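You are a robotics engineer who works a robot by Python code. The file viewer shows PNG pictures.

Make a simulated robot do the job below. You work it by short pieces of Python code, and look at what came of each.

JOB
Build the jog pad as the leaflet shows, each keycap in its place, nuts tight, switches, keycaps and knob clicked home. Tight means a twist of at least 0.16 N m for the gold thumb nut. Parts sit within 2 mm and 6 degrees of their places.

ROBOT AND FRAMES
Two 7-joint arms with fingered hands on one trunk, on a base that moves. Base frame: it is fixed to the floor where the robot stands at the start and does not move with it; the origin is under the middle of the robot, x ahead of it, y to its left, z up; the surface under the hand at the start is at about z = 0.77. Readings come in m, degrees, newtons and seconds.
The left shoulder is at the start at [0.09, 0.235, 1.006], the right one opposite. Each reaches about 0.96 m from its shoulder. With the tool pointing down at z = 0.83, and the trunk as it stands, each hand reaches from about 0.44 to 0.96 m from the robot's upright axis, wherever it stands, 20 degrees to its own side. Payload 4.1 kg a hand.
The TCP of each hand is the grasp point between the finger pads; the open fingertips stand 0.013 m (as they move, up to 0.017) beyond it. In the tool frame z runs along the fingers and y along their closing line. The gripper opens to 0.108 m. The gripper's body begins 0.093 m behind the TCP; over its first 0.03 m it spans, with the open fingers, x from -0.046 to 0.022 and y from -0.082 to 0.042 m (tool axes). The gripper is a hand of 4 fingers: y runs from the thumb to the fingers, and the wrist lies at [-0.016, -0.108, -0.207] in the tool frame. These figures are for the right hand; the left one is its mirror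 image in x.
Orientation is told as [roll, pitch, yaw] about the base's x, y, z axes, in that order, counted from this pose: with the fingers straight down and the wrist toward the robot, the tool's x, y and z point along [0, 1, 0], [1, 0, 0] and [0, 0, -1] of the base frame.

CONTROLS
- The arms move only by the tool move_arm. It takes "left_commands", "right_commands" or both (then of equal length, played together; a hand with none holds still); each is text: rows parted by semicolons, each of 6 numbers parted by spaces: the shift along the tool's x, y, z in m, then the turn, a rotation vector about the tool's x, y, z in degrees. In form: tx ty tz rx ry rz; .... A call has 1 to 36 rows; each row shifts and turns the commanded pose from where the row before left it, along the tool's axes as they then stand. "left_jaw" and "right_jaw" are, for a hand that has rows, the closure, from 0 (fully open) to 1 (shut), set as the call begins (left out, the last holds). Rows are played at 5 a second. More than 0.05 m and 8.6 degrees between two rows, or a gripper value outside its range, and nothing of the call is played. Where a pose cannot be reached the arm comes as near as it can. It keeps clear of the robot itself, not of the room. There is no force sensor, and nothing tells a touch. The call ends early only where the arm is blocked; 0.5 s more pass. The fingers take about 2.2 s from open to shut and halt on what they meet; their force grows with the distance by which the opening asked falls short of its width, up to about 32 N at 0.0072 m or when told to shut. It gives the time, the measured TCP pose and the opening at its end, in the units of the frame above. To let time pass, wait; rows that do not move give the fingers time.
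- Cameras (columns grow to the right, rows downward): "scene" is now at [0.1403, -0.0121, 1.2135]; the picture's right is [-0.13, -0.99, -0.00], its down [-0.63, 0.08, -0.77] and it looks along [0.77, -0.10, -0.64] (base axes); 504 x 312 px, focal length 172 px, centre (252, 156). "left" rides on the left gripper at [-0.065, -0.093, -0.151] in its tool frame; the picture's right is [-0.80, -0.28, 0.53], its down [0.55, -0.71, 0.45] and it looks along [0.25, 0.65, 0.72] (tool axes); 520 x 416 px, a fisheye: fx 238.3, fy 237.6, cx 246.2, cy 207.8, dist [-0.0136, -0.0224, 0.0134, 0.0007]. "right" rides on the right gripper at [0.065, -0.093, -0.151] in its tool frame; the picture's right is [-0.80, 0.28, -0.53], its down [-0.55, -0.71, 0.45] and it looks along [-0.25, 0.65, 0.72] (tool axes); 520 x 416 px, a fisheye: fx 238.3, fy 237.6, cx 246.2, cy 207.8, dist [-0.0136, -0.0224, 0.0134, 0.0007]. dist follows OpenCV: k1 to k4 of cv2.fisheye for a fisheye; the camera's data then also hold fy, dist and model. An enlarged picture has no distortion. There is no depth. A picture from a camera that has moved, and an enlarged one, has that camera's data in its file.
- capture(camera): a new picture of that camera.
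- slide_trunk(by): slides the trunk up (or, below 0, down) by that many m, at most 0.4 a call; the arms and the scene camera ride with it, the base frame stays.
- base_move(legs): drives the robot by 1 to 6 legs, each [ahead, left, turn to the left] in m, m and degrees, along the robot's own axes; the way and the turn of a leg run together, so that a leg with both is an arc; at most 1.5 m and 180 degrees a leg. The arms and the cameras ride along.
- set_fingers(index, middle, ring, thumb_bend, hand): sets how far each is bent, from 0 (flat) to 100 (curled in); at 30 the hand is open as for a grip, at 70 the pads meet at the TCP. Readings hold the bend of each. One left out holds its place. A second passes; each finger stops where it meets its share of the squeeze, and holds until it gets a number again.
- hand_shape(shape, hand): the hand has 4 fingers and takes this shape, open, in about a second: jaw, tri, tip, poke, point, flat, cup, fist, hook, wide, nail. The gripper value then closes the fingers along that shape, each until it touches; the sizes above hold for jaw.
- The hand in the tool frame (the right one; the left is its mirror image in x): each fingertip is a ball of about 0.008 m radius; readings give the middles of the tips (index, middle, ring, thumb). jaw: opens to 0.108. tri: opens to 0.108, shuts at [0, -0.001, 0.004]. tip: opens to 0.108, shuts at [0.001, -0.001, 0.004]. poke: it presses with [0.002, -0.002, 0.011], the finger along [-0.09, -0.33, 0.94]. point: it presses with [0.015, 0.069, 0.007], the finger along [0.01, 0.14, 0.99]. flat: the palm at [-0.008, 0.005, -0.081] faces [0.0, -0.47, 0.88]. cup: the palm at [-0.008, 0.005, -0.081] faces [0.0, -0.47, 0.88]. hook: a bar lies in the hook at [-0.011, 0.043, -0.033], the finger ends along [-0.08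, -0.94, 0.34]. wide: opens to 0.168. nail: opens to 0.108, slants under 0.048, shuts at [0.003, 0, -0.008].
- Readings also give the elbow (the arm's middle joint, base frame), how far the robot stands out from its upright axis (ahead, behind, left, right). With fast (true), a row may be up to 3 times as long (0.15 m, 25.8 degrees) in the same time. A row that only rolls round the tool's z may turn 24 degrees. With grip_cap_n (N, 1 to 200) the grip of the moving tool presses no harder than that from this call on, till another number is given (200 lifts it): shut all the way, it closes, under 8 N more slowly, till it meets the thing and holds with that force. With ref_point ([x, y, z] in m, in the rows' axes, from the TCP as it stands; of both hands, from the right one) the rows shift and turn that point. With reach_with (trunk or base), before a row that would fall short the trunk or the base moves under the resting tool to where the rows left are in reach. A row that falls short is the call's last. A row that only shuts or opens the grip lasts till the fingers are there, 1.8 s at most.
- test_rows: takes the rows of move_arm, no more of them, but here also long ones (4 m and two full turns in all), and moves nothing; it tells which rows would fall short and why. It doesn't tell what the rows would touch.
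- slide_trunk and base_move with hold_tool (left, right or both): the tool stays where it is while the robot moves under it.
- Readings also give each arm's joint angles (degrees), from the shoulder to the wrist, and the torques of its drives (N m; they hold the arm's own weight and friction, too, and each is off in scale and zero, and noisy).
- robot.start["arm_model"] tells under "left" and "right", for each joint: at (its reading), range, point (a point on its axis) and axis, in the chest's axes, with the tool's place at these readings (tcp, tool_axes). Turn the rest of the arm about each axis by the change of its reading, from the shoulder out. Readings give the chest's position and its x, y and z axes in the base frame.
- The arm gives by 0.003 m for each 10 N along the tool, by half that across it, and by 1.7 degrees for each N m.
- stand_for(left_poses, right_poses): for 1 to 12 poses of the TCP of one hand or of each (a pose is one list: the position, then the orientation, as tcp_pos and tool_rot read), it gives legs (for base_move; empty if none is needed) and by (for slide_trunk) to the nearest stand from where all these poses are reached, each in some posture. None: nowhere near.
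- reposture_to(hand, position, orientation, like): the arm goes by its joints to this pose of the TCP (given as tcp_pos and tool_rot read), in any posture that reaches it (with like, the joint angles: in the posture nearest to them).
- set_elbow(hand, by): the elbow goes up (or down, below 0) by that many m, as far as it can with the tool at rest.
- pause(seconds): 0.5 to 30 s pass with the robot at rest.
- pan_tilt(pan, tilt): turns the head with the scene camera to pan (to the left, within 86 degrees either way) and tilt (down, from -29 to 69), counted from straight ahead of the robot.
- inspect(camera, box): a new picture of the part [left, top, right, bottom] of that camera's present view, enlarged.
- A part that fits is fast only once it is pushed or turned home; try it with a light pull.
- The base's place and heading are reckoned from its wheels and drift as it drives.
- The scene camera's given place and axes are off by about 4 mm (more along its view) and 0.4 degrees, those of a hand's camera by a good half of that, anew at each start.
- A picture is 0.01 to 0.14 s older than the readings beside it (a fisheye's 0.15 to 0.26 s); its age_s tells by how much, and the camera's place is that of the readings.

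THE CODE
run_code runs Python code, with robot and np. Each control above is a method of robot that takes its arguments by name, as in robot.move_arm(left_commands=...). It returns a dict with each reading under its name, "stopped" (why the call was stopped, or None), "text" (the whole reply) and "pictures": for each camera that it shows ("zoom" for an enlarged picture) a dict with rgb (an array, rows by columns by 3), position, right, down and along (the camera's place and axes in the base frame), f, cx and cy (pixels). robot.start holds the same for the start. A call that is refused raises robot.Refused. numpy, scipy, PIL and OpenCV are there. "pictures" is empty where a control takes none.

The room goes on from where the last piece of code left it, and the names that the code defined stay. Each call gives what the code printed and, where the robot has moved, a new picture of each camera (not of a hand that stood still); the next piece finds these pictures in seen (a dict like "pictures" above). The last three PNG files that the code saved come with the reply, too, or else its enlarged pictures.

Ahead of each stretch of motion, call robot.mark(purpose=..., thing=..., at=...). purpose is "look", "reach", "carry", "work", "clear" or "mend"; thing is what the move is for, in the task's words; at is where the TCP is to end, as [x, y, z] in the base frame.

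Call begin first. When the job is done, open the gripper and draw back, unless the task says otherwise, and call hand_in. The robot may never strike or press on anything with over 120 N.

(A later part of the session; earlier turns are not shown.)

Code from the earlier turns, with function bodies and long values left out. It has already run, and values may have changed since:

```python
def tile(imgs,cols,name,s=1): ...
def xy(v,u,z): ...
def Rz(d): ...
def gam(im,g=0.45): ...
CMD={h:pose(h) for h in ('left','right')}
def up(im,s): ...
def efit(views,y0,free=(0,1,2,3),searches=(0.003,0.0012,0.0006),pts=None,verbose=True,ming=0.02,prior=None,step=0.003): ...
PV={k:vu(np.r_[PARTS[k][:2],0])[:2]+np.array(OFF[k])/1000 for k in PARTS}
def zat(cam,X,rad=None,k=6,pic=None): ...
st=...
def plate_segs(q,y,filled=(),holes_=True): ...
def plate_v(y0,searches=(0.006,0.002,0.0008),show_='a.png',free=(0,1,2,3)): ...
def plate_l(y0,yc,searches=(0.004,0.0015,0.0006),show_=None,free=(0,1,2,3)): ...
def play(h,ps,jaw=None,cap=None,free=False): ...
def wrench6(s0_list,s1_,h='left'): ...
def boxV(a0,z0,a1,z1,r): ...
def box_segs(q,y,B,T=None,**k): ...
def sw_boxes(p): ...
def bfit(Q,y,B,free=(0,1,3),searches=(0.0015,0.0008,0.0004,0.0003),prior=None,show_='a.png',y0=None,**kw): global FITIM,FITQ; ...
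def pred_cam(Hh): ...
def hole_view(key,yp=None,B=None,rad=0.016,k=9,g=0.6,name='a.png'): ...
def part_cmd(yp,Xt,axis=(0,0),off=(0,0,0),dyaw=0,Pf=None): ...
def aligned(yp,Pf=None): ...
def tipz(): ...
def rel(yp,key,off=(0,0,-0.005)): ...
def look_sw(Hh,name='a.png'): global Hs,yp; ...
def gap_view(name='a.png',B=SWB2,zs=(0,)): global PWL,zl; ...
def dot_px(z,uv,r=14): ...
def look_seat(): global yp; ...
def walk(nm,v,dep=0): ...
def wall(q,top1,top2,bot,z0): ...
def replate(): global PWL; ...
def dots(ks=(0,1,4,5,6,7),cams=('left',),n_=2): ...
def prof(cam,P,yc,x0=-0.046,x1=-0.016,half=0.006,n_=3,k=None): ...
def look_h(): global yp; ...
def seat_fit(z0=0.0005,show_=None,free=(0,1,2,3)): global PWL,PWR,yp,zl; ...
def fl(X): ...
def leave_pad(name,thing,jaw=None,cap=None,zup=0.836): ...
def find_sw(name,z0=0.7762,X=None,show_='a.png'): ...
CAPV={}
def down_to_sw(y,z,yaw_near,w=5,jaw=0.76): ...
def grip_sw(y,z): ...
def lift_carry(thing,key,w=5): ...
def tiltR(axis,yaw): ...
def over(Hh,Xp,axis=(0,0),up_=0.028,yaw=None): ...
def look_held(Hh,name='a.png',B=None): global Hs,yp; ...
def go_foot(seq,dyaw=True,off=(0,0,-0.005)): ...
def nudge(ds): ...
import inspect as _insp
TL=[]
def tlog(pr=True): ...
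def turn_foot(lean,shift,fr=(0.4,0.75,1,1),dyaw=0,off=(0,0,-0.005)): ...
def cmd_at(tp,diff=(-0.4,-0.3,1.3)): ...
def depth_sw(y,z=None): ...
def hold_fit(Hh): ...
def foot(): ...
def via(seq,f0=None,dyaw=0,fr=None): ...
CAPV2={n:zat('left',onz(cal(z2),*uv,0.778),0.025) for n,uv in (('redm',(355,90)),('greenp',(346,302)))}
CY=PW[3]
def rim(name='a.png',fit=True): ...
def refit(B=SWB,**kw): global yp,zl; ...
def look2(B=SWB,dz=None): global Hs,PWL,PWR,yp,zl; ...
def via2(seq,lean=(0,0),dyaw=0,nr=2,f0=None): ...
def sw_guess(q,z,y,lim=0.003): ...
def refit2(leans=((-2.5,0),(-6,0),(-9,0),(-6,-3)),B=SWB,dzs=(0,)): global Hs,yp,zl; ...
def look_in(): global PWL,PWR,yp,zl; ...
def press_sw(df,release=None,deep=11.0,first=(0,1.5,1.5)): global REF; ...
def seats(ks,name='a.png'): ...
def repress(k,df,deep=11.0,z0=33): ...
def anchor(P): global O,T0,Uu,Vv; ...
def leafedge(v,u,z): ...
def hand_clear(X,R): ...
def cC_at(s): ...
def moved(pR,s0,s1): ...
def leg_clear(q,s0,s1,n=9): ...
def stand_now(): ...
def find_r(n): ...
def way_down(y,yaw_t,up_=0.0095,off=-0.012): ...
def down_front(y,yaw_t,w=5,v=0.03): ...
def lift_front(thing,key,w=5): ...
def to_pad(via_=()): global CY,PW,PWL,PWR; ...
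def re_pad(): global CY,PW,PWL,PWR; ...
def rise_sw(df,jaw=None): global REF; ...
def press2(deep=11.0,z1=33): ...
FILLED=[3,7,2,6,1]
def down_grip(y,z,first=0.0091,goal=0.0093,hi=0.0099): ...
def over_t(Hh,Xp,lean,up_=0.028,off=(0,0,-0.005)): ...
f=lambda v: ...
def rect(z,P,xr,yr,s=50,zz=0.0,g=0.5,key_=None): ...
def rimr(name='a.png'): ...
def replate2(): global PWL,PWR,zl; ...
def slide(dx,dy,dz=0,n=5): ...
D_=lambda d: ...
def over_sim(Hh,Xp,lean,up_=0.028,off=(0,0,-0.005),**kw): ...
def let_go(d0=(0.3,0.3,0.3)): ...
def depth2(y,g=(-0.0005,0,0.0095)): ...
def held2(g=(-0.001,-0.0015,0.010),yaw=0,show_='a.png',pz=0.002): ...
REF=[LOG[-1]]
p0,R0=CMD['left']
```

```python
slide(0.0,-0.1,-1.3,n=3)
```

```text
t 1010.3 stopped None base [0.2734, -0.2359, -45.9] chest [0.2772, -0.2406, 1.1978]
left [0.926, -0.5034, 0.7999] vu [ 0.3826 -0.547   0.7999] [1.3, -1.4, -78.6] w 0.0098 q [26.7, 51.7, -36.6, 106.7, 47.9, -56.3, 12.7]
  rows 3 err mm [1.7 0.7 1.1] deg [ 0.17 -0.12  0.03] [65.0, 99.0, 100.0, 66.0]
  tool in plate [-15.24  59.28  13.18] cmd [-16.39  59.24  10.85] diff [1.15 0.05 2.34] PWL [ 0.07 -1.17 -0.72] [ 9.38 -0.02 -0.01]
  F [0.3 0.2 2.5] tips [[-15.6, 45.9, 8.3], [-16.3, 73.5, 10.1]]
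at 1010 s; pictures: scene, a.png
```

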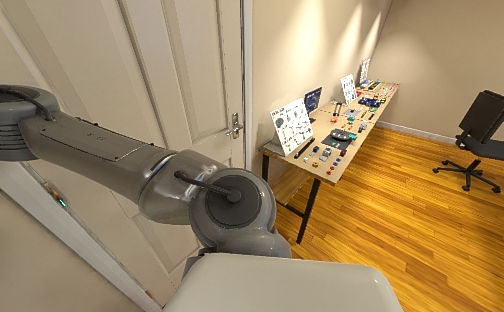

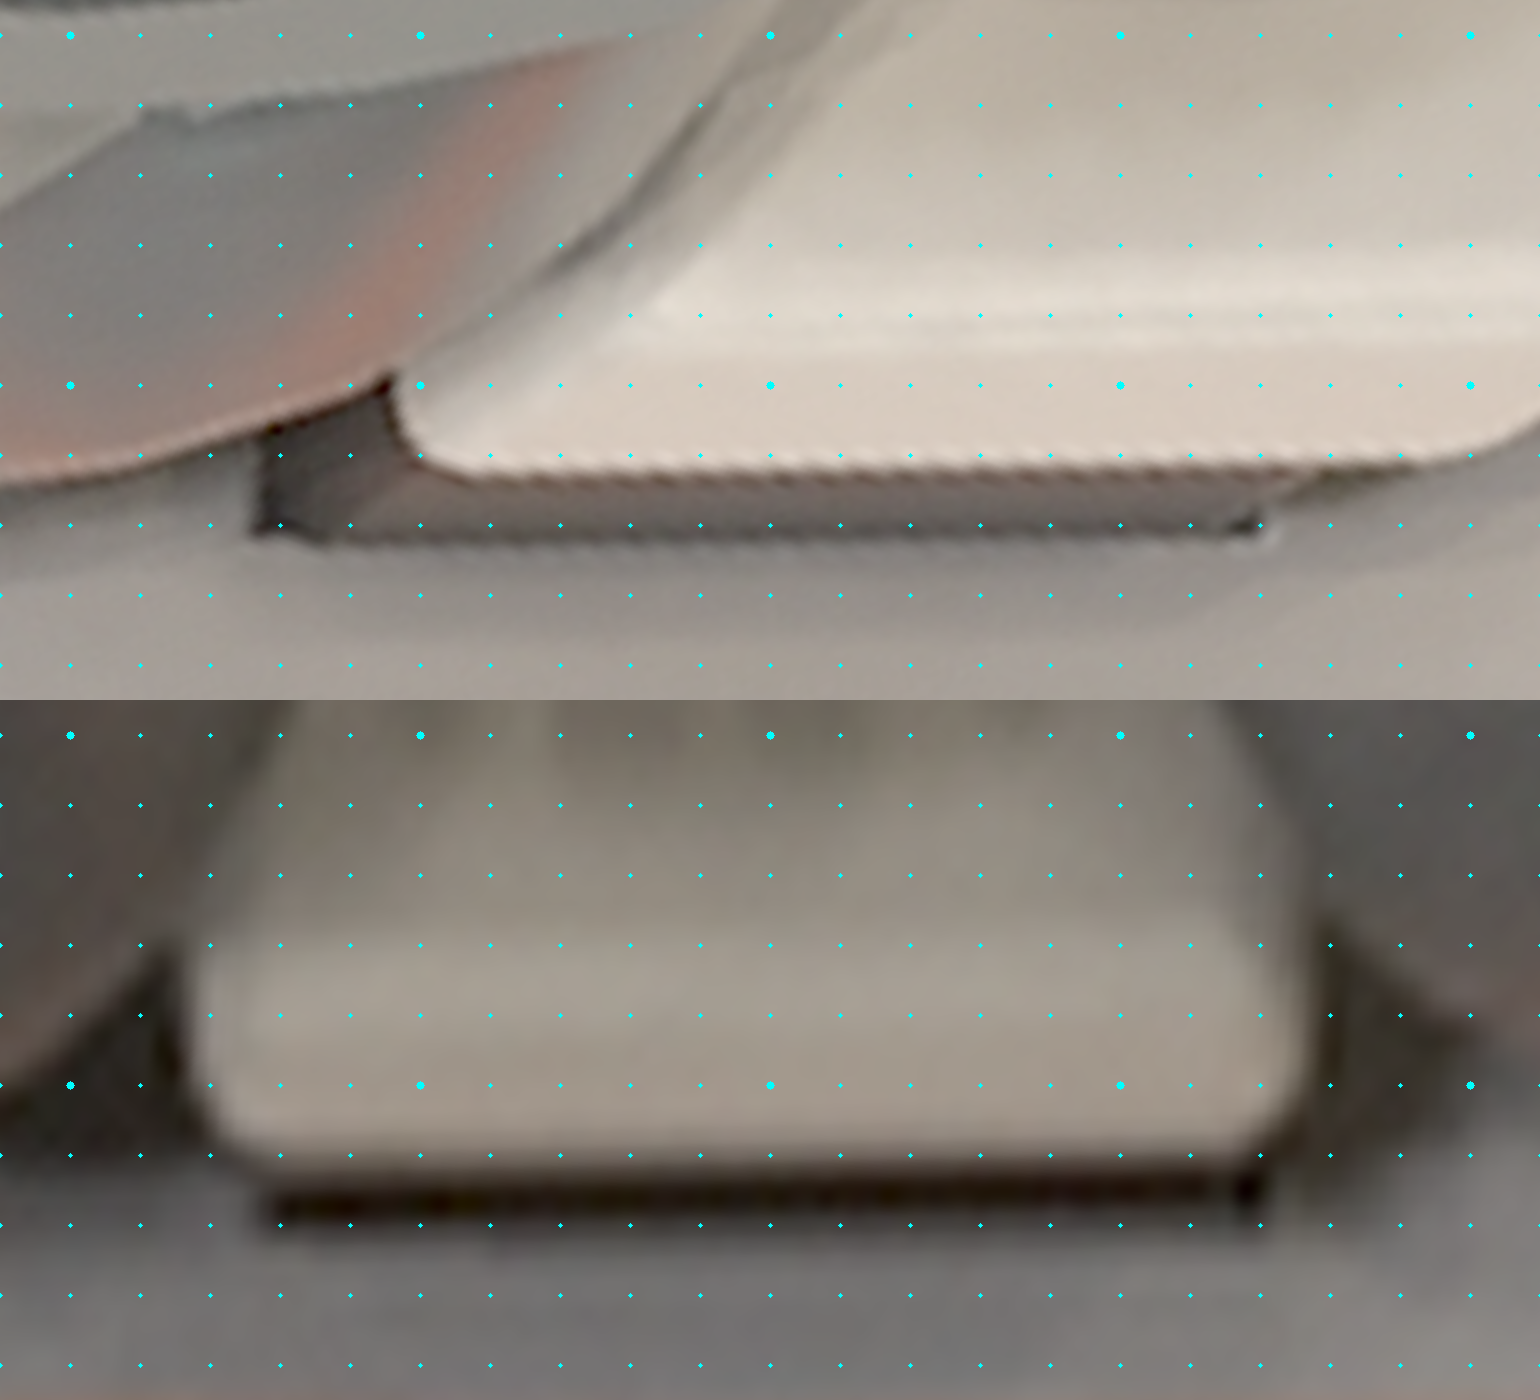

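```python
slide(0.6,-0.05,-0.1,n=3)
```

```text
t 1011.0 stopped None base [0.2733, -0.2359, -45.9] chest [0.2769, -0.2406, 1.1978]
left [0.9261, -0.5032, 0.7998] vu [ 0.3827 -0.5468  0.7998] [1.3, -1.4, -78.7] w 0.0098 q [26.6, 51.7, -36.6, 106.7, 47.9, -56.3, 12.7]
  rows 3 err mm [1.2 0.8 1.1] deg [ 0.17 -0.12 -0.07] [65.0, 99.0, 100.0, 66.0]
  tool in plate [-14.96  59.53  12.96] cmd [-15.79  59.19  10.75] diff [0.84 0.35 2.21] PWL [-0.06 -1.19 -0.59] [ 9.42 -0.04  0.01]
  F [0.5 0.3 3.1] tips [[-15.3, 46.2, 8.0], [-16.0, 73.7, 9.9]]
at 1011 s; pictures: scene, a.png
```

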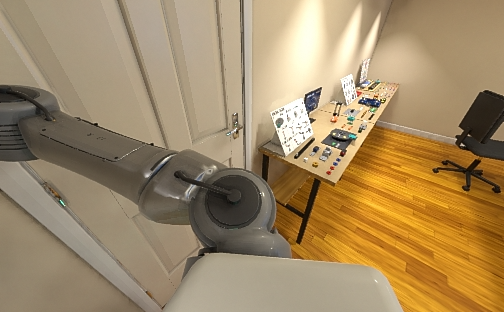

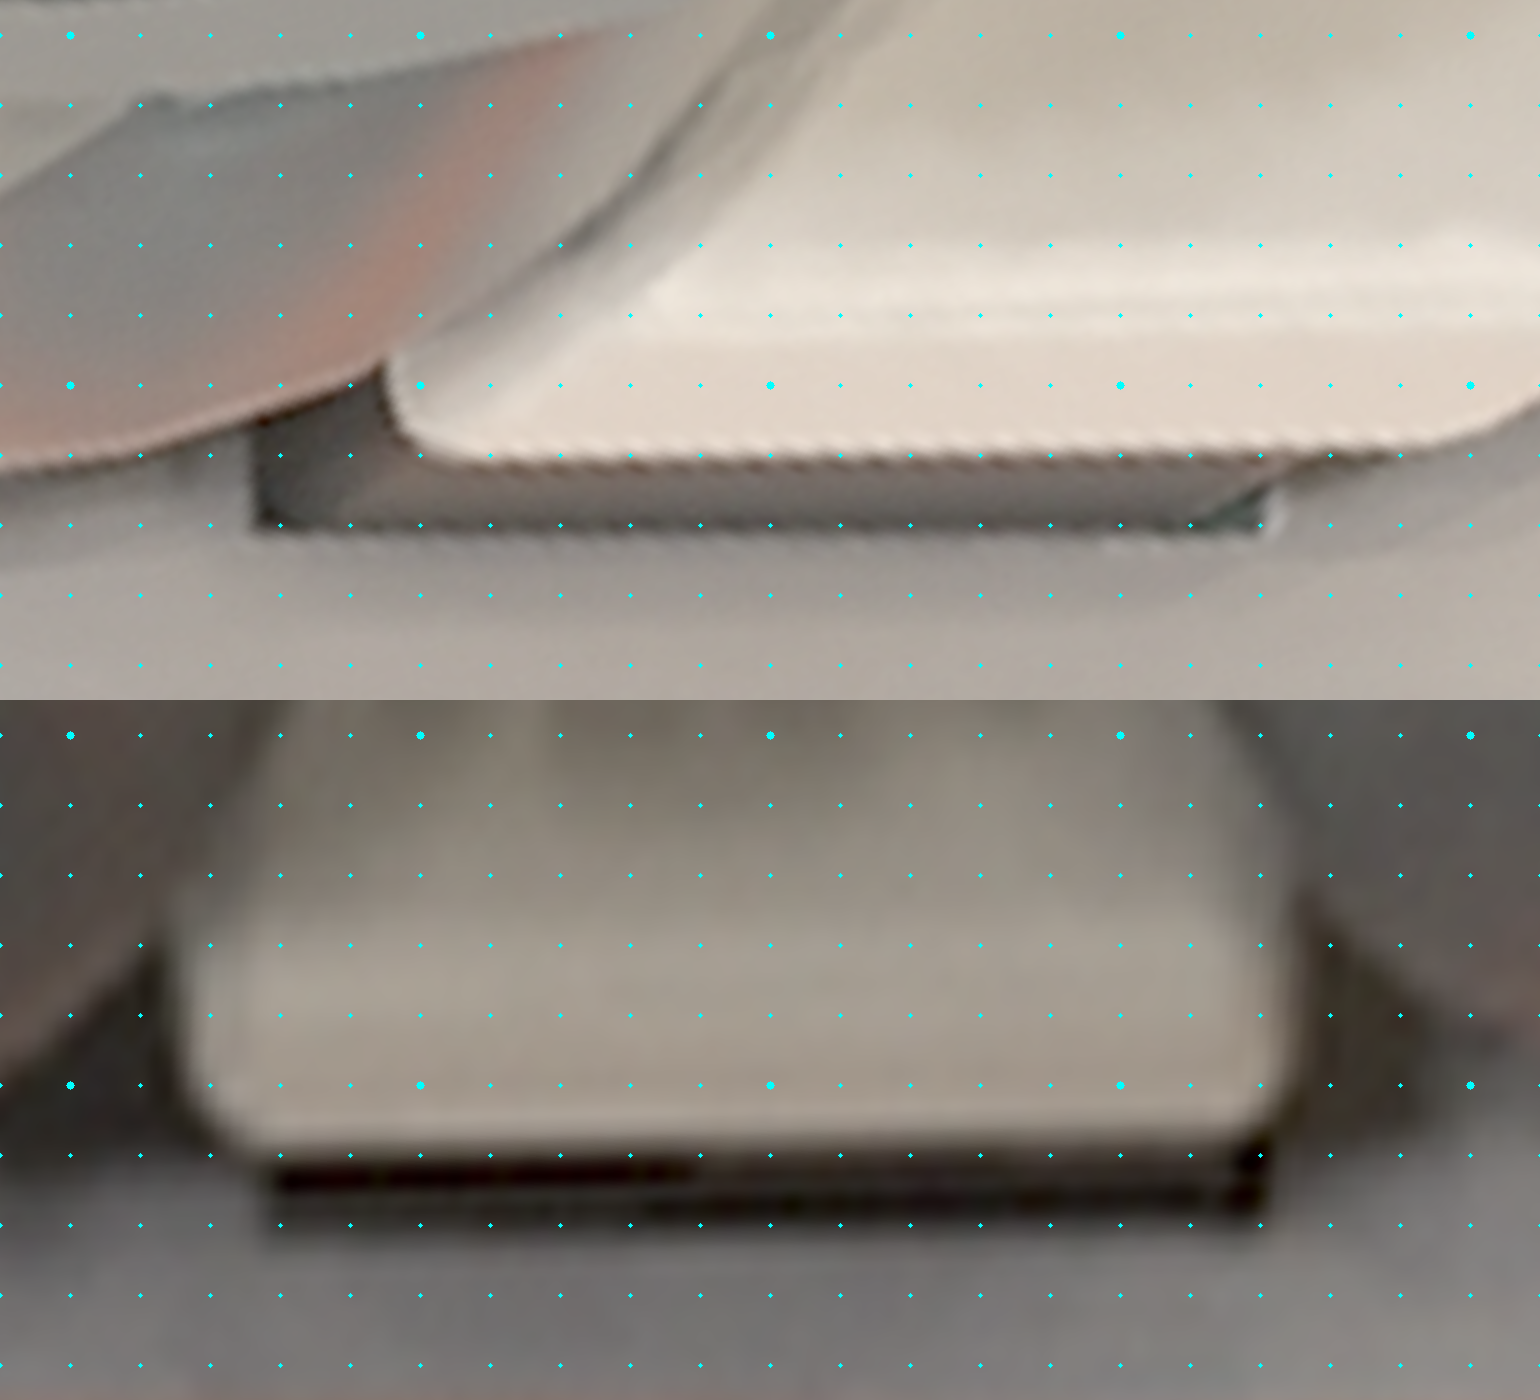

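```python
let_go((0.0,0.0,0.2))
```

```text
t 1012.8 stopped None base [0.2734, -0.2358, -45.9] chest [0.2773, -0.2405, 1.1977]
left [0.9262, -0.5013, 0.8028] vu [ 0.383  -0.5449  0.8028] [1.4, -1.4, -78.6] w 0.0206 q [26.4, 52.1, -36.4, 107.3, 48.0, -56.4, 12.9]
  rows 3 err mm [1.4 0.9 1.2] deg [ 0.19 -0.22  0.04] [61.0, 99.0, 100.0, 62.0]
  tool in plate [-14.59  61.5   14.89] cmd [-15.59  60.99  13.65] diff [1.   0.51 1.24] PWL [-0.03  0.05  0.15] [ 9.45 -0.02  0.02]
  F [-0.5  1.3  1.2] tips [[-13.9, 42.1, 10.8], [-14.3, 79.7, 11.2]]
at 1013 s; pictures: scene, left, a.png
```

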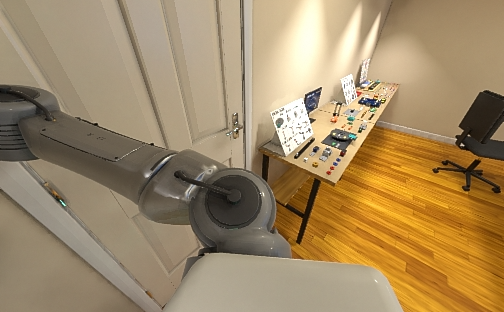

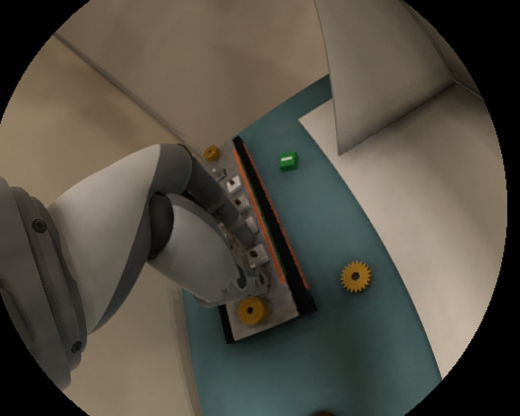

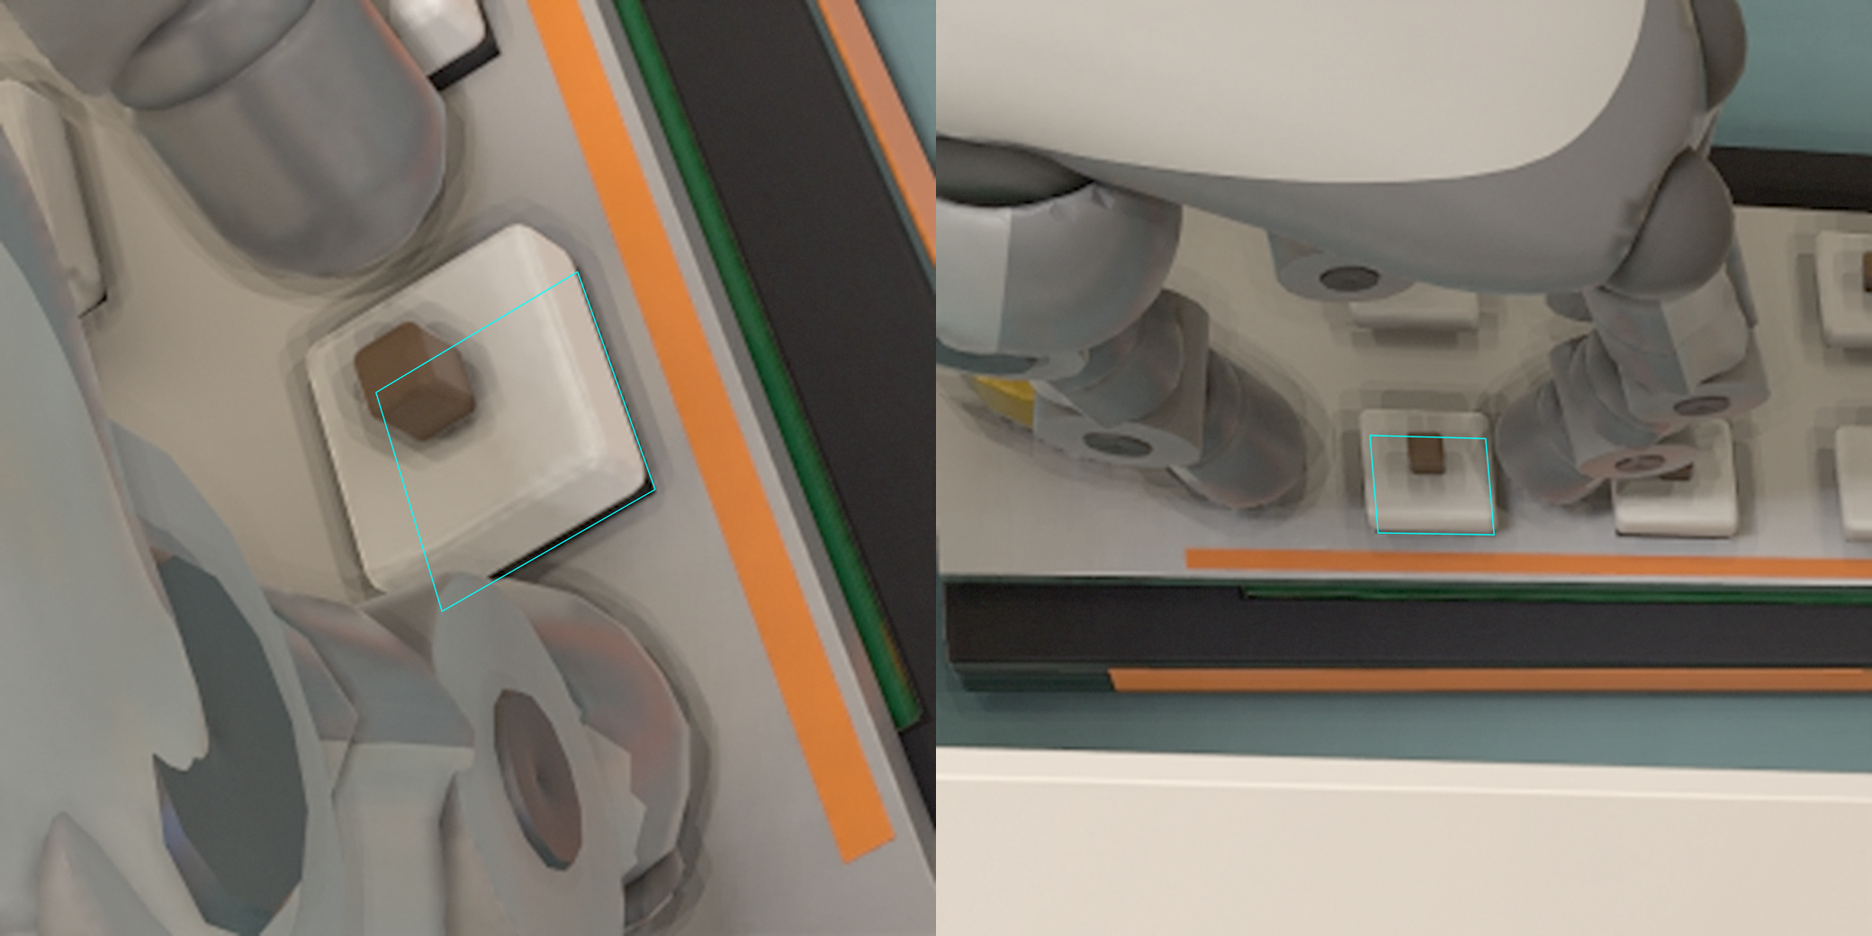

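```python
rise_sw((1.0,0.3,1.0),0.82)
look_in();seats([4,5,0,1,6],'b.png')
```

```text
t 1014.1 stopped None base [0.2734, -0.2359, -45.9] chest [0.2775, -0.2407, 1.1977]
left [0.9289, -0.4985, 0.8177] vu [ 0.3861 -0.5425  0.8177] [-0.1, 0.1, -80.6] w 0.0206 q [28.8, 53.9, -36.2, 107.2, 54.0, -58.3, 10.3]
  rows 5 err mm [ 2.2  2.1 -0.3] deg [ 0.08  0.12 -0.04] [62.0, 93.0, 95.0, 62.0]
  in hole [-0.16 -0.04  1.69] yaw -0.3 axis [-0.5  1.3] (64, 64, 0.009) tips [[-12.5, 45.9, 27.9], [-11.8, 82.1, 27.4]]
  tool in plate [-12.66  63.89  30.89] cmd [-13.4  62.3  30. ] diff [0.74 1.59 0.89] PWL [ 0.88  0.29 -2.2 ] [9.57 0.27 1.25]
at 1014 s; pictures: scene, left, a.png, b.png
```

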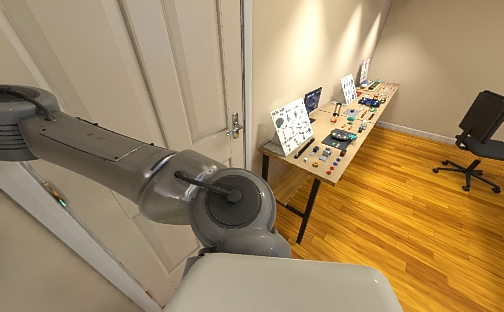

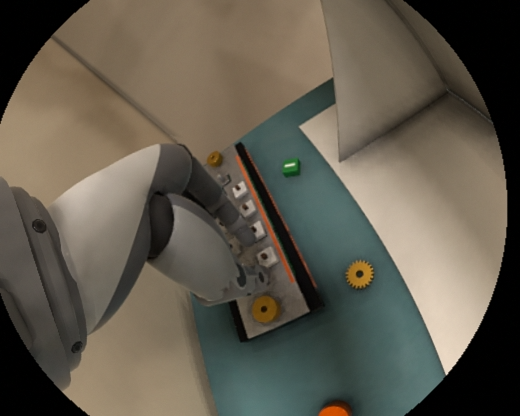

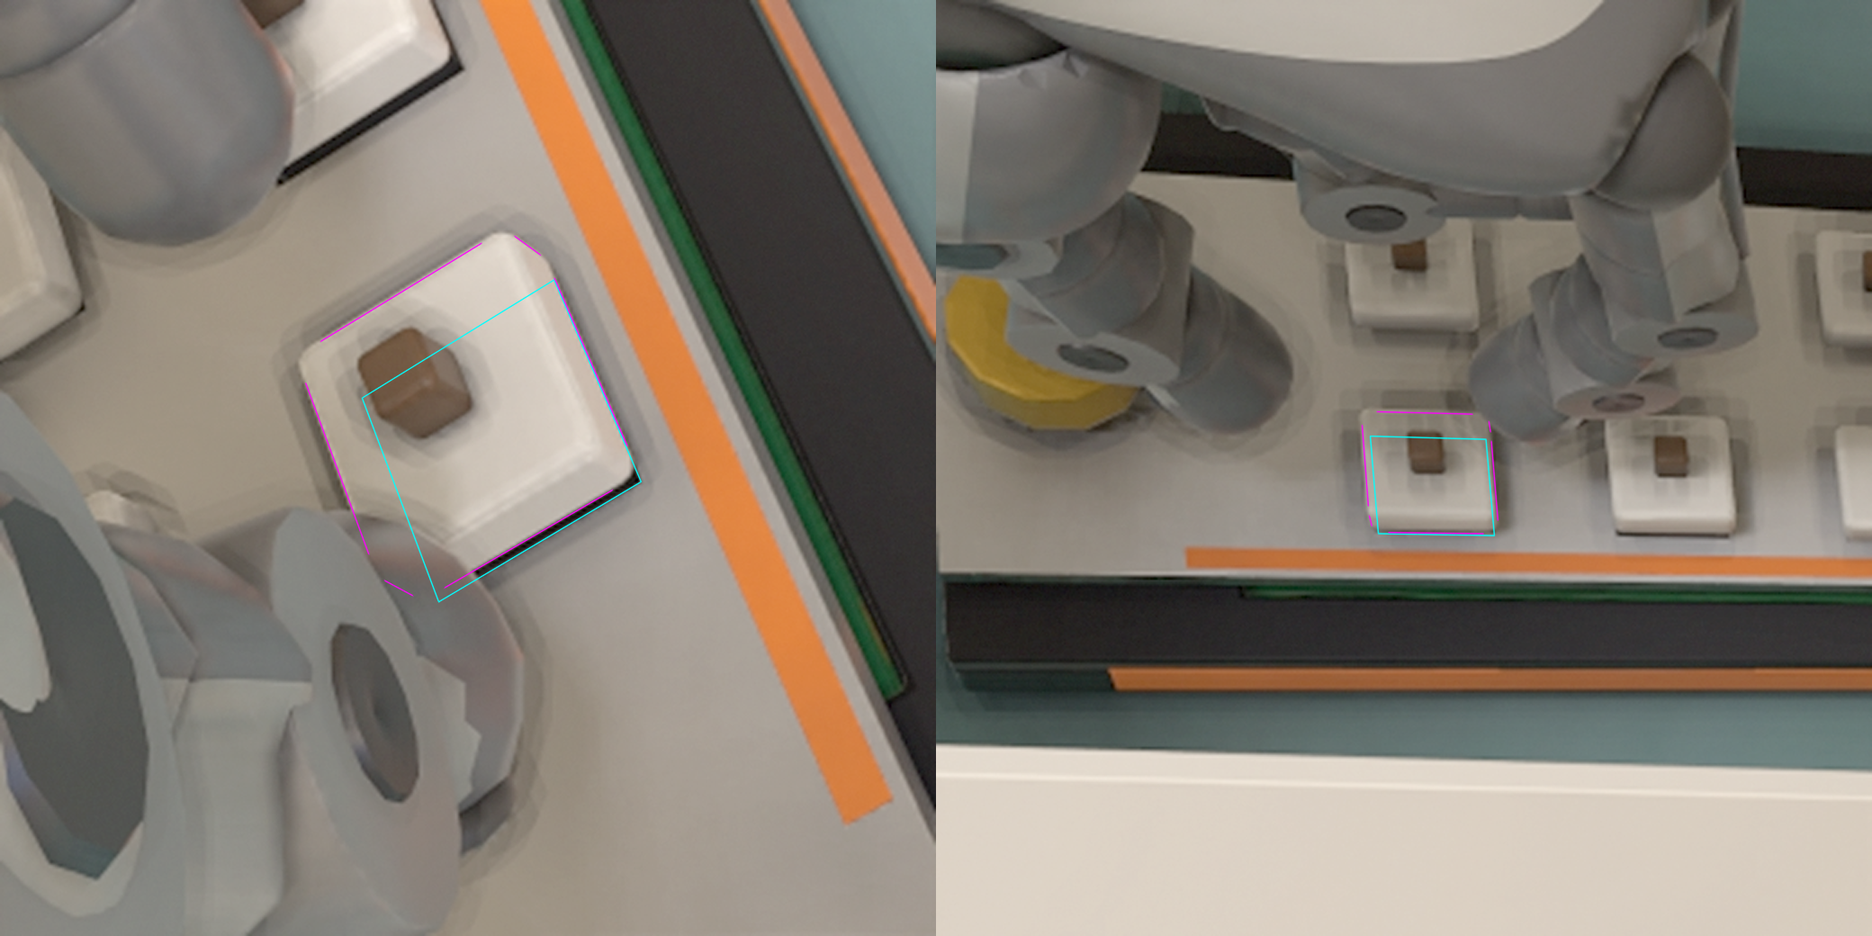

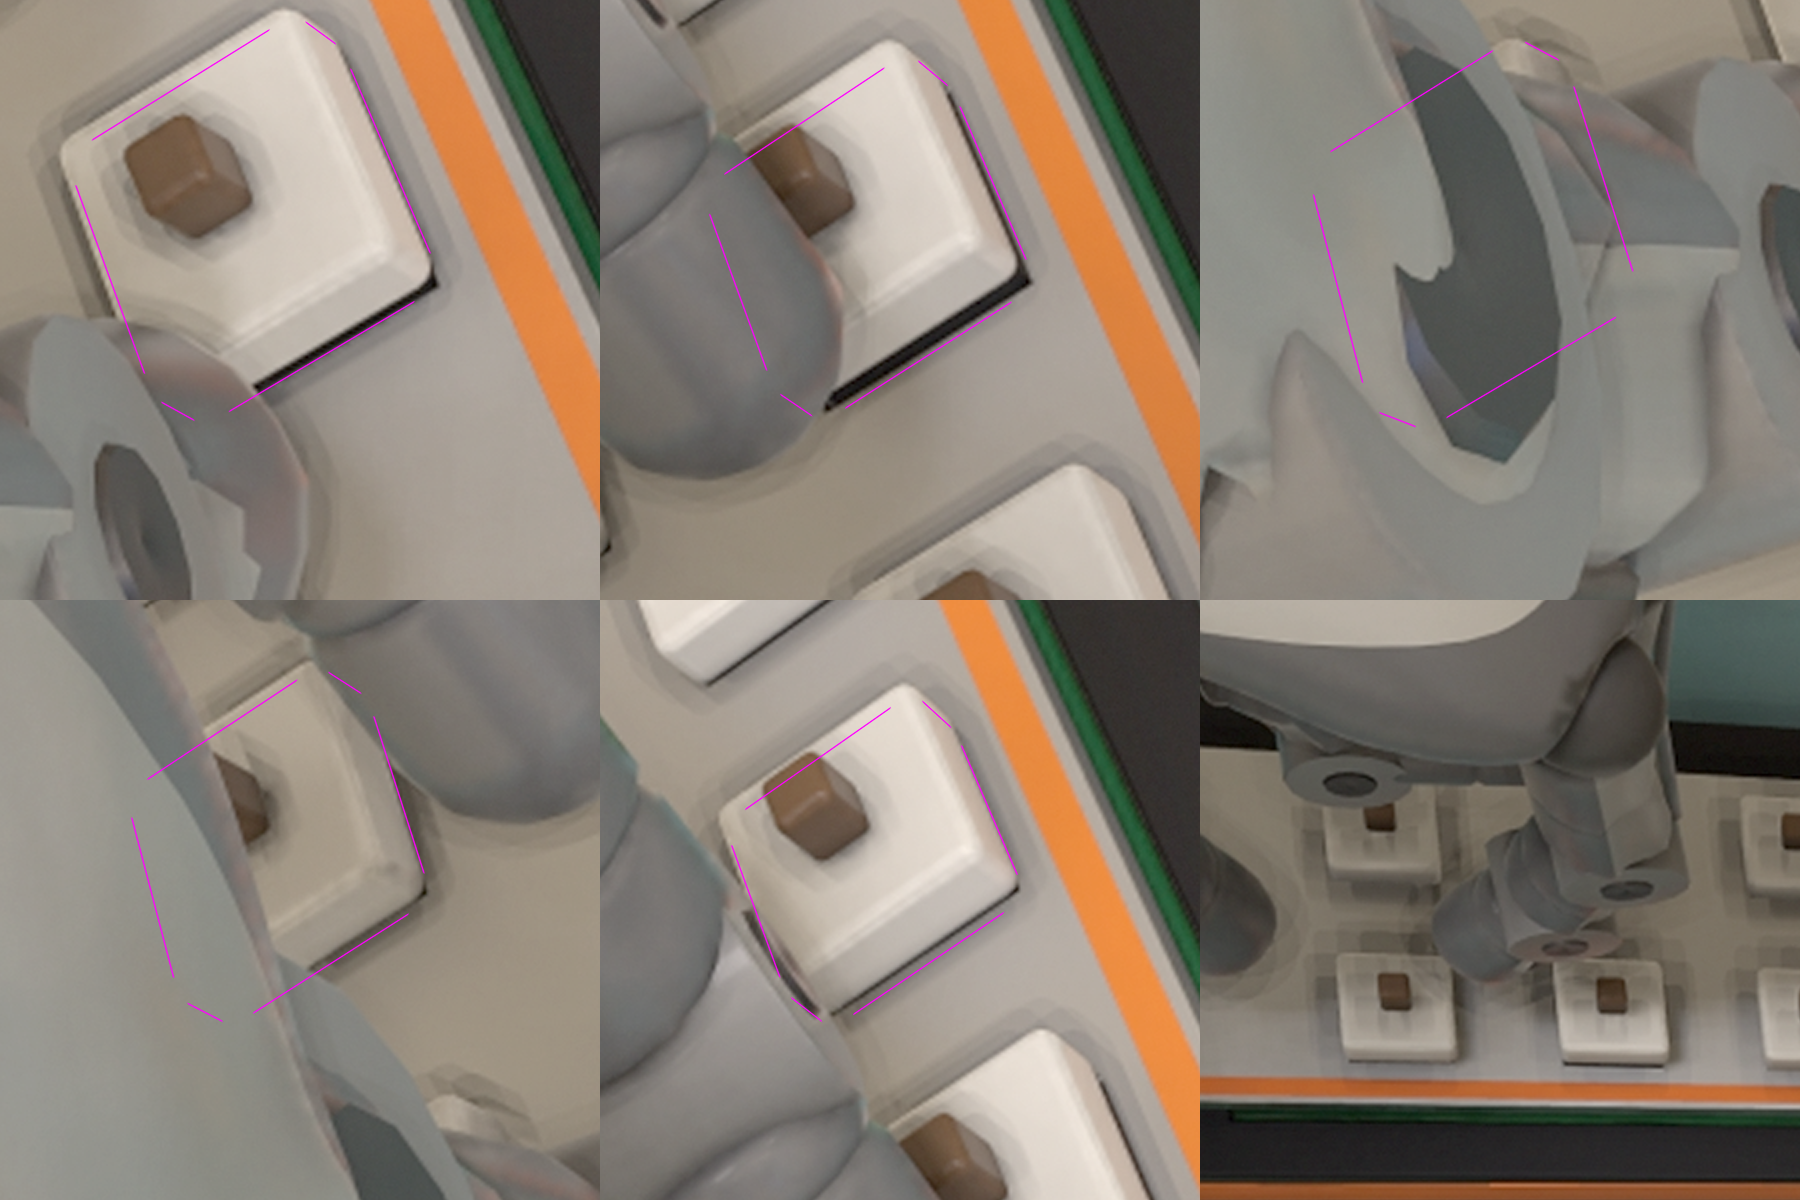

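```python
TL[-1]['tp']=TL[-1]['tp']+np.array([0.0002,-0.0005,0]);press2();FILLED.append(4)
repress(5,(0.9,0.9,1.3))
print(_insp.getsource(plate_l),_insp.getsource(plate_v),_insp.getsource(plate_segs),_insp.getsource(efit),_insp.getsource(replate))
seats([4,5,0,1,6])
```

```text
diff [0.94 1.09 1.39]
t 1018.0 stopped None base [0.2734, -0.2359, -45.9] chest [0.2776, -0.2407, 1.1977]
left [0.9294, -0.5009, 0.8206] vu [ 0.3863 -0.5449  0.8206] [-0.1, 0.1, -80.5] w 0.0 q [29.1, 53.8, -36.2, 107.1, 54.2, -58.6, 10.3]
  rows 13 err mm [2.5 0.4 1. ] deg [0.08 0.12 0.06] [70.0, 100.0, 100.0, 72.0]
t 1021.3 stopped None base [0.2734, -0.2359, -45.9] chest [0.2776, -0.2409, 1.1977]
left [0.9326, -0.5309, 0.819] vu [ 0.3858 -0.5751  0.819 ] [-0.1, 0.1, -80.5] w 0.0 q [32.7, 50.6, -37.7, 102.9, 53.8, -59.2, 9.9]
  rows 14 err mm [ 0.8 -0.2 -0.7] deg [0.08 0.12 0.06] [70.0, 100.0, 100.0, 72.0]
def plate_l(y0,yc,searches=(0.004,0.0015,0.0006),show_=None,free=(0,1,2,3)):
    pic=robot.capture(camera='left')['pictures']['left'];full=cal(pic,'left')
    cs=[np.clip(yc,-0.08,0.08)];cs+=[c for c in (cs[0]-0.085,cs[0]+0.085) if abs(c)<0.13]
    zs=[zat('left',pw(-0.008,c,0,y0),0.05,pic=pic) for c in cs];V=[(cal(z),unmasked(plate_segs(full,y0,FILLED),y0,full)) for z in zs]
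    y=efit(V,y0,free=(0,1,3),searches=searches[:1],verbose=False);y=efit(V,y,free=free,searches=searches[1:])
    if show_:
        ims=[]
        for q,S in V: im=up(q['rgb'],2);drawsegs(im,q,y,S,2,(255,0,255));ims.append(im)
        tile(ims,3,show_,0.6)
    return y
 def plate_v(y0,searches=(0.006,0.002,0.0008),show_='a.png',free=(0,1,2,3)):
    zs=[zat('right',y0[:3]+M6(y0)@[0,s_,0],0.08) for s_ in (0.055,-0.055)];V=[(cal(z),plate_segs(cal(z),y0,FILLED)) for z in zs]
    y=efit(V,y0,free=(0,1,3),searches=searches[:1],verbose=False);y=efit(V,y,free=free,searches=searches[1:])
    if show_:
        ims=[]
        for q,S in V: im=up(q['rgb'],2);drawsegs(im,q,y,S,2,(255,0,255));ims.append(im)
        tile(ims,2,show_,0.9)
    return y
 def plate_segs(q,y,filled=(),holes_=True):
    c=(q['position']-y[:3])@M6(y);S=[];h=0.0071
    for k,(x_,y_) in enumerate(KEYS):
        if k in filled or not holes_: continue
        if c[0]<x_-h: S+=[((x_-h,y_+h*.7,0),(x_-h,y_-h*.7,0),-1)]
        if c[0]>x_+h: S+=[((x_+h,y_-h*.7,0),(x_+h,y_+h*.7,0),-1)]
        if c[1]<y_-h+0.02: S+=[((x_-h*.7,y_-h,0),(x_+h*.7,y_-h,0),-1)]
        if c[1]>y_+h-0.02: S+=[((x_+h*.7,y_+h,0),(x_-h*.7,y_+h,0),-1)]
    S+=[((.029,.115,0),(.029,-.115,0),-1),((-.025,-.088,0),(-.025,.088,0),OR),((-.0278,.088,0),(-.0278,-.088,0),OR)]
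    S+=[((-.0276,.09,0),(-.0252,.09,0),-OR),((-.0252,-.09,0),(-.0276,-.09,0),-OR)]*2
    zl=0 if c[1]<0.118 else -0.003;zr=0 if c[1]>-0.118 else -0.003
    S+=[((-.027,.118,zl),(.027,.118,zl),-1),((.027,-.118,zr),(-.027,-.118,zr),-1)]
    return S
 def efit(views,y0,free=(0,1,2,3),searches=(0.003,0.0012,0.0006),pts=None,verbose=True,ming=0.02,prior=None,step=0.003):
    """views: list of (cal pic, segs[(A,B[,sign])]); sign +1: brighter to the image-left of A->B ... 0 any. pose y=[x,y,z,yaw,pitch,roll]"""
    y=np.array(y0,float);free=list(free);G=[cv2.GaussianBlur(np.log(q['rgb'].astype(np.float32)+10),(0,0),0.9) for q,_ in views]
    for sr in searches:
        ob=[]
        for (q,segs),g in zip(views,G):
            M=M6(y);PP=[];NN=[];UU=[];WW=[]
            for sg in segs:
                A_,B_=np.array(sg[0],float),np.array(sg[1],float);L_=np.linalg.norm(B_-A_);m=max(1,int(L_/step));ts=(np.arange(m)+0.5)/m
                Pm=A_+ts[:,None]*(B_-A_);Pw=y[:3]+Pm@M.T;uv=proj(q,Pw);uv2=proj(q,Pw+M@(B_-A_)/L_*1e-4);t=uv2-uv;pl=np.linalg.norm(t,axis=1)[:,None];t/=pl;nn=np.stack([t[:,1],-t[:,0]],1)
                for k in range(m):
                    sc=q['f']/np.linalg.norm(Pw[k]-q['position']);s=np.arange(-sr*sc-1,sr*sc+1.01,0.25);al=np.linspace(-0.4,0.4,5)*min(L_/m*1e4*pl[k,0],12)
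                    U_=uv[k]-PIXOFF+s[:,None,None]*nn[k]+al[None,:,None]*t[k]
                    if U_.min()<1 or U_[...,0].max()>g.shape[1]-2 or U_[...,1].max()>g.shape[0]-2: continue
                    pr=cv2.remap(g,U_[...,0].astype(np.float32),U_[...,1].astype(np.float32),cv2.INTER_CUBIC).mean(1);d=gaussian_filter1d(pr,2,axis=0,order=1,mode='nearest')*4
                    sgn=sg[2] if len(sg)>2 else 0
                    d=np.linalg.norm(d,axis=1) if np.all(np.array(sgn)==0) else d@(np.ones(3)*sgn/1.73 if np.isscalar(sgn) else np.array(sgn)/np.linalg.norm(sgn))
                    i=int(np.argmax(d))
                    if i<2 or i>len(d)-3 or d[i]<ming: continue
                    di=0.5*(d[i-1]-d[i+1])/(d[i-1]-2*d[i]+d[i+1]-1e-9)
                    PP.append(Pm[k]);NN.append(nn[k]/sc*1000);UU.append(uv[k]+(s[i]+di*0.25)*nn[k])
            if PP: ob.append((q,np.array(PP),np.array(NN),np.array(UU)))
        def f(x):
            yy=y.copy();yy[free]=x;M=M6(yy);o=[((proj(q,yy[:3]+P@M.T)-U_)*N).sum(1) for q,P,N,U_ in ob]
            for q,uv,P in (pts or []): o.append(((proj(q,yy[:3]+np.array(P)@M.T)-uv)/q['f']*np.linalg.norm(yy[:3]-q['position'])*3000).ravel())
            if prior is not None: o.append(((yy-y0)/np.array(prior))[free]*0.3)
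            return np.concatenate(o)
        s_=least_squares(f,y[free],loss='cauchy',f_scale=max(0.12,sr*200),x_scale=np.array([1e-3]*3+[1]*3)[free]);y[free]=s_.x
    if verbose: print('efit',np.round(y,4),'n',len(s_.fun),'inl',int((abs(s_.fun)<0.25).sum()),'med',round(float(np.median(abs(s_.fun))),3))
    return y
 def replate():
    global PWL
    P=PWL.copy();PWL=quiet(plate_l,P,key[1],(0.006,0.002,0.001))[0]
at 1021 s; pictures: scene, left, a.png
```

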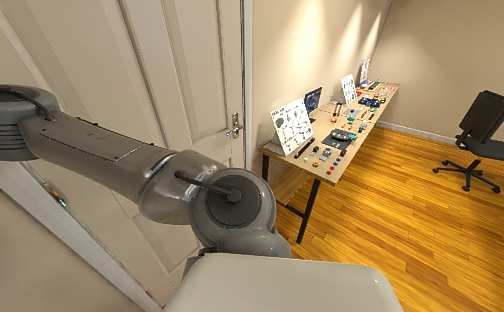

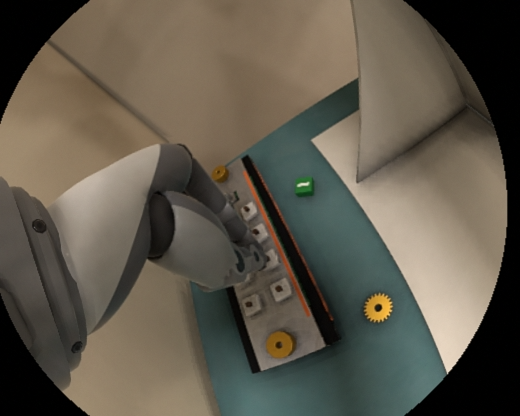

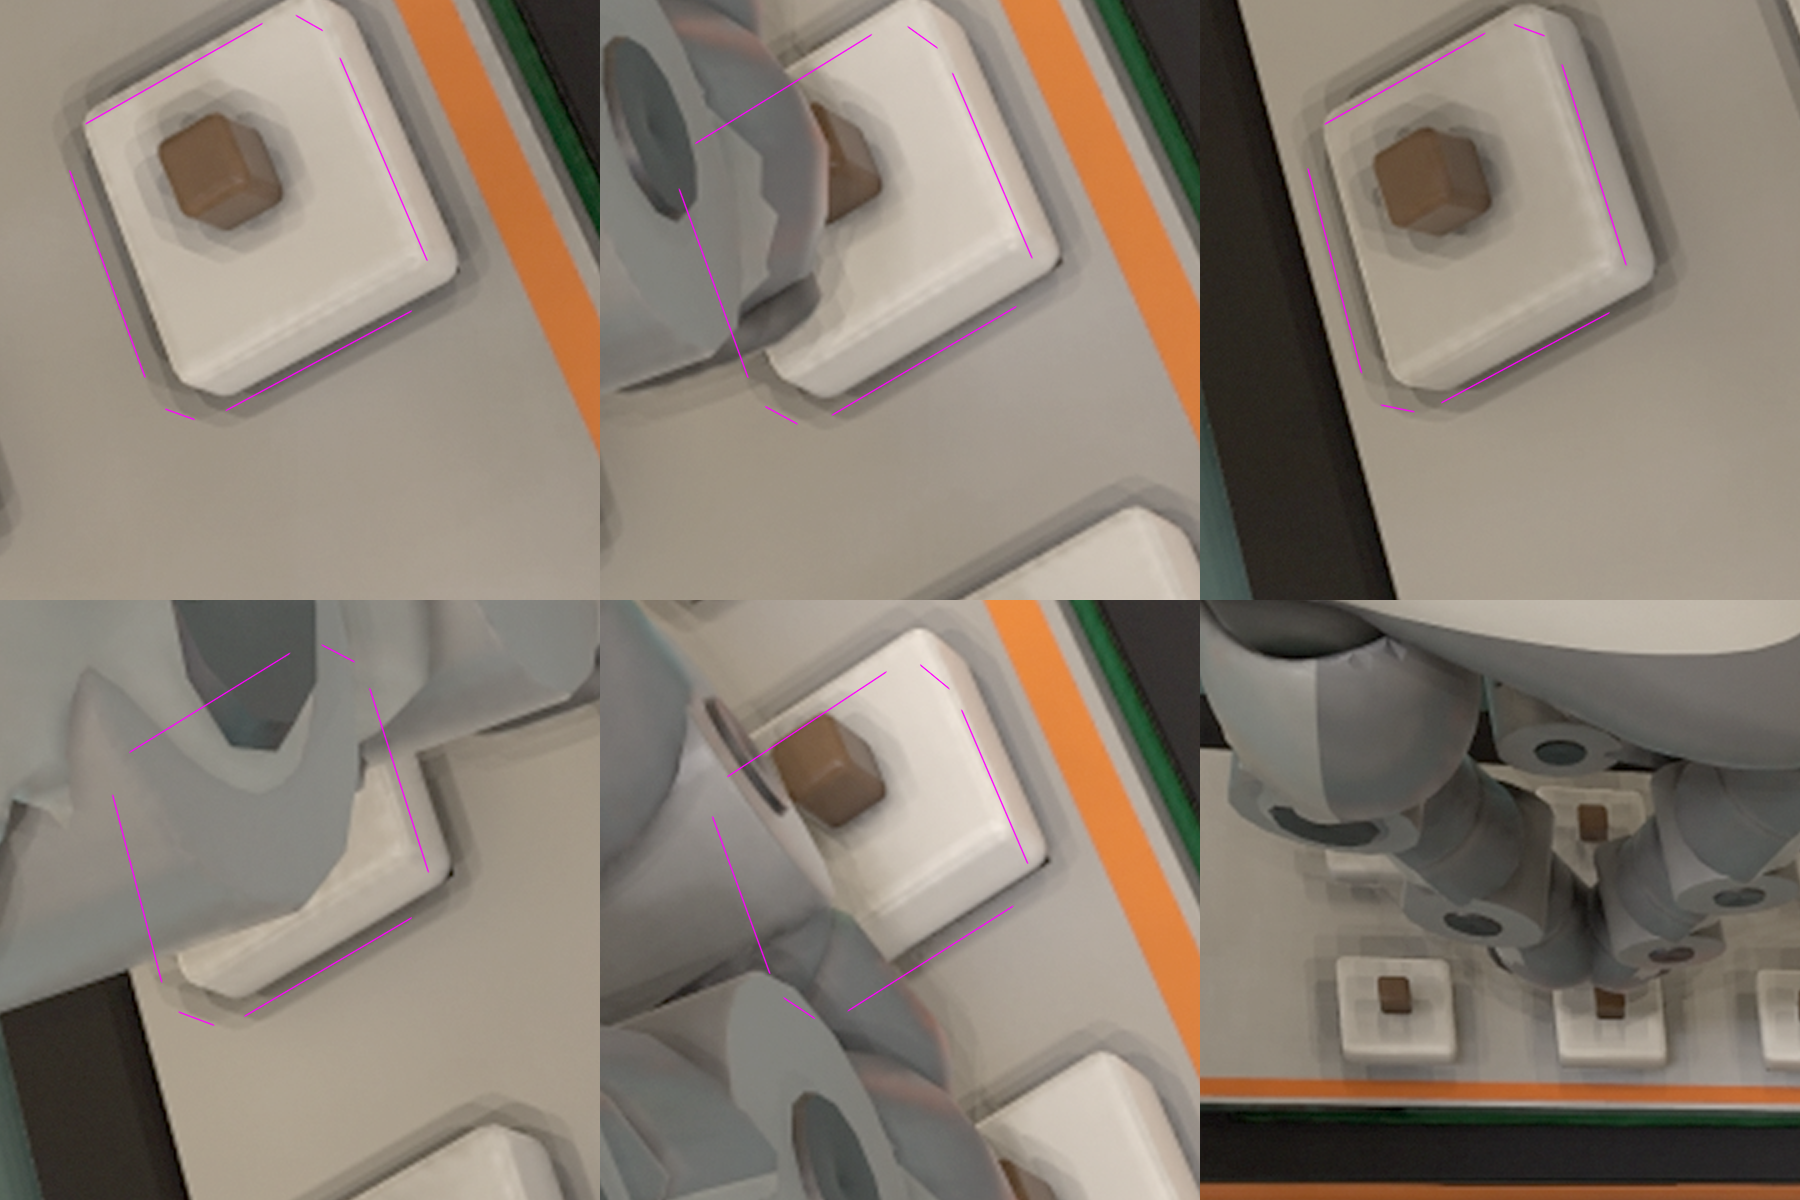

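```python
ims=[]
for box in ([10,235,110,305],[85,235,185,305],[140,235,240,305]):
    z=robot.inspect(camera='right',box=box)['pictures']['zoom'];ims.append(up(z['rgb'],2))
tile(ims,2,'a.png',0.95)
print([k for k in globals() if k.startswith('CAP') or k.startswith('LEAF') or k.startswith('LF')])
```

```text
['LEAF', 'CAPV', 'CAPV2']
at 1021 s; pictures: a.png
```

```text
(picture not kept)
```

```python
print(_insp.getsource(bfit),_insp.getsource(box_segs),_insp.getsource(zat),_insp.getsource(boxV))
print(type(CAPV),type(CAPV2),(list(CAPV.keys()) if isinstance(CAPV,dict) else len(CAPV)),(list(CAPV2.keys()) if isinstance(CAPV2,dict) else len(CAPV2)))
ims=[];X=xy(*PV['greenm'],0.776)
zg=zat('left',X,k=14);ims.append(up(gam(zg['rgb'],0.7),2))
for v in (CAPV2.values() if isinstance(CAPV2,dict) else CAPV2):
    try: ims.append(up(gam(v['rgb'],0.7),2))
    except Exception as e: print(type(v),e)
tile(ims,2,'a.png',0.9)
```

```text
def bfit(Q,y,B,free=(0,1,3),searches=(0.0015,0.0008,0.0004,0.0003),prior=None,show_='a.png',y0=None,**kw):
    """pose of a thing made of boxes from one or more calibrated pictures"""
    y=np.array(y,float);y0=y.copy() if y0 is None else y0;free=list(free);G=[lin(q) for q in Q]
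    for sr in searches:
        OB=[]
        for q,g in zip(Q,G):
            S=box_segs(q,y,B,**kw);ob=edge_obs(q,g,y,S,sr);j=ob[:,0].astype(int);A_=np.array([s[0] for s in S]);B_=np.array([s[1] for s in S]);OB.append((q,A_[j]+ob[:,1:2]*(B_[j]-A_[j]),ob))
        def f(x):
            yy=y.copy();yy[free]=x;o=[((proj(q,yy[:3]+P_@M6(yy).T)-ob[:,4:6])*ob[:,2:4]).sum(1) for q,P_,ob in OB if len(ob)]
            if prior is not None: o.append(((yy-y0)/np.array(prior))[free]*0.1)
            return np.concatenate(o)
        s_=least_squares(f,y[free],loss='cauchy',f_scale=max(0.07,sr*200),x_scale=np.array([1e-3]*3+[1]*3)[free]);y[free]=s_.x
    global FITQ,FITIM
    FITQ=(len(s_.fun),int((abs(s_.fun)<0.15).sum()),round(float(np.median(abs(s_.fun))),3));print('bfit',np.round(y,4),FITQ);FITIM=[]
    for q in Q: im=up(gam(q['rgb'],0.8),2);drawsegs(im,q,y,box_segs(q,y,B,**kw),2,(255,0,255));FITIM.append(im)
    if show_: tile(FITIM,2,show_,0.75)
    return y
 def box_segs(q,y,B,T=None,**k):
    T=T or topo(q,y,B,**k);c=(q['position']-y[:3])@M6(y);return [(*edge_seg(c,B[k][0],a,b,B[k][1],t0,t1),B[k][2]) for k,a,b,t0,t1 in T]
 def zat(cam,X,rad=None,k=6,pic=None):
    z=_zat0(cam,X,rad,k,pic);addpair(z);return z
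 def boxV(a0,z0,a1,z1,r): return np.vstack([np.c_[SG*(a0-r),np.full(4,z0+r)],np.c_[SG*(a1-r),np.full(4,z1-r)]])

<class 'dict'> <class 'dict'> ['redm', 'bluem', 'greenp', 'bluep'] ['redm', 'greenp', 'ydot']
at 1021 s; pictures: a.png
```

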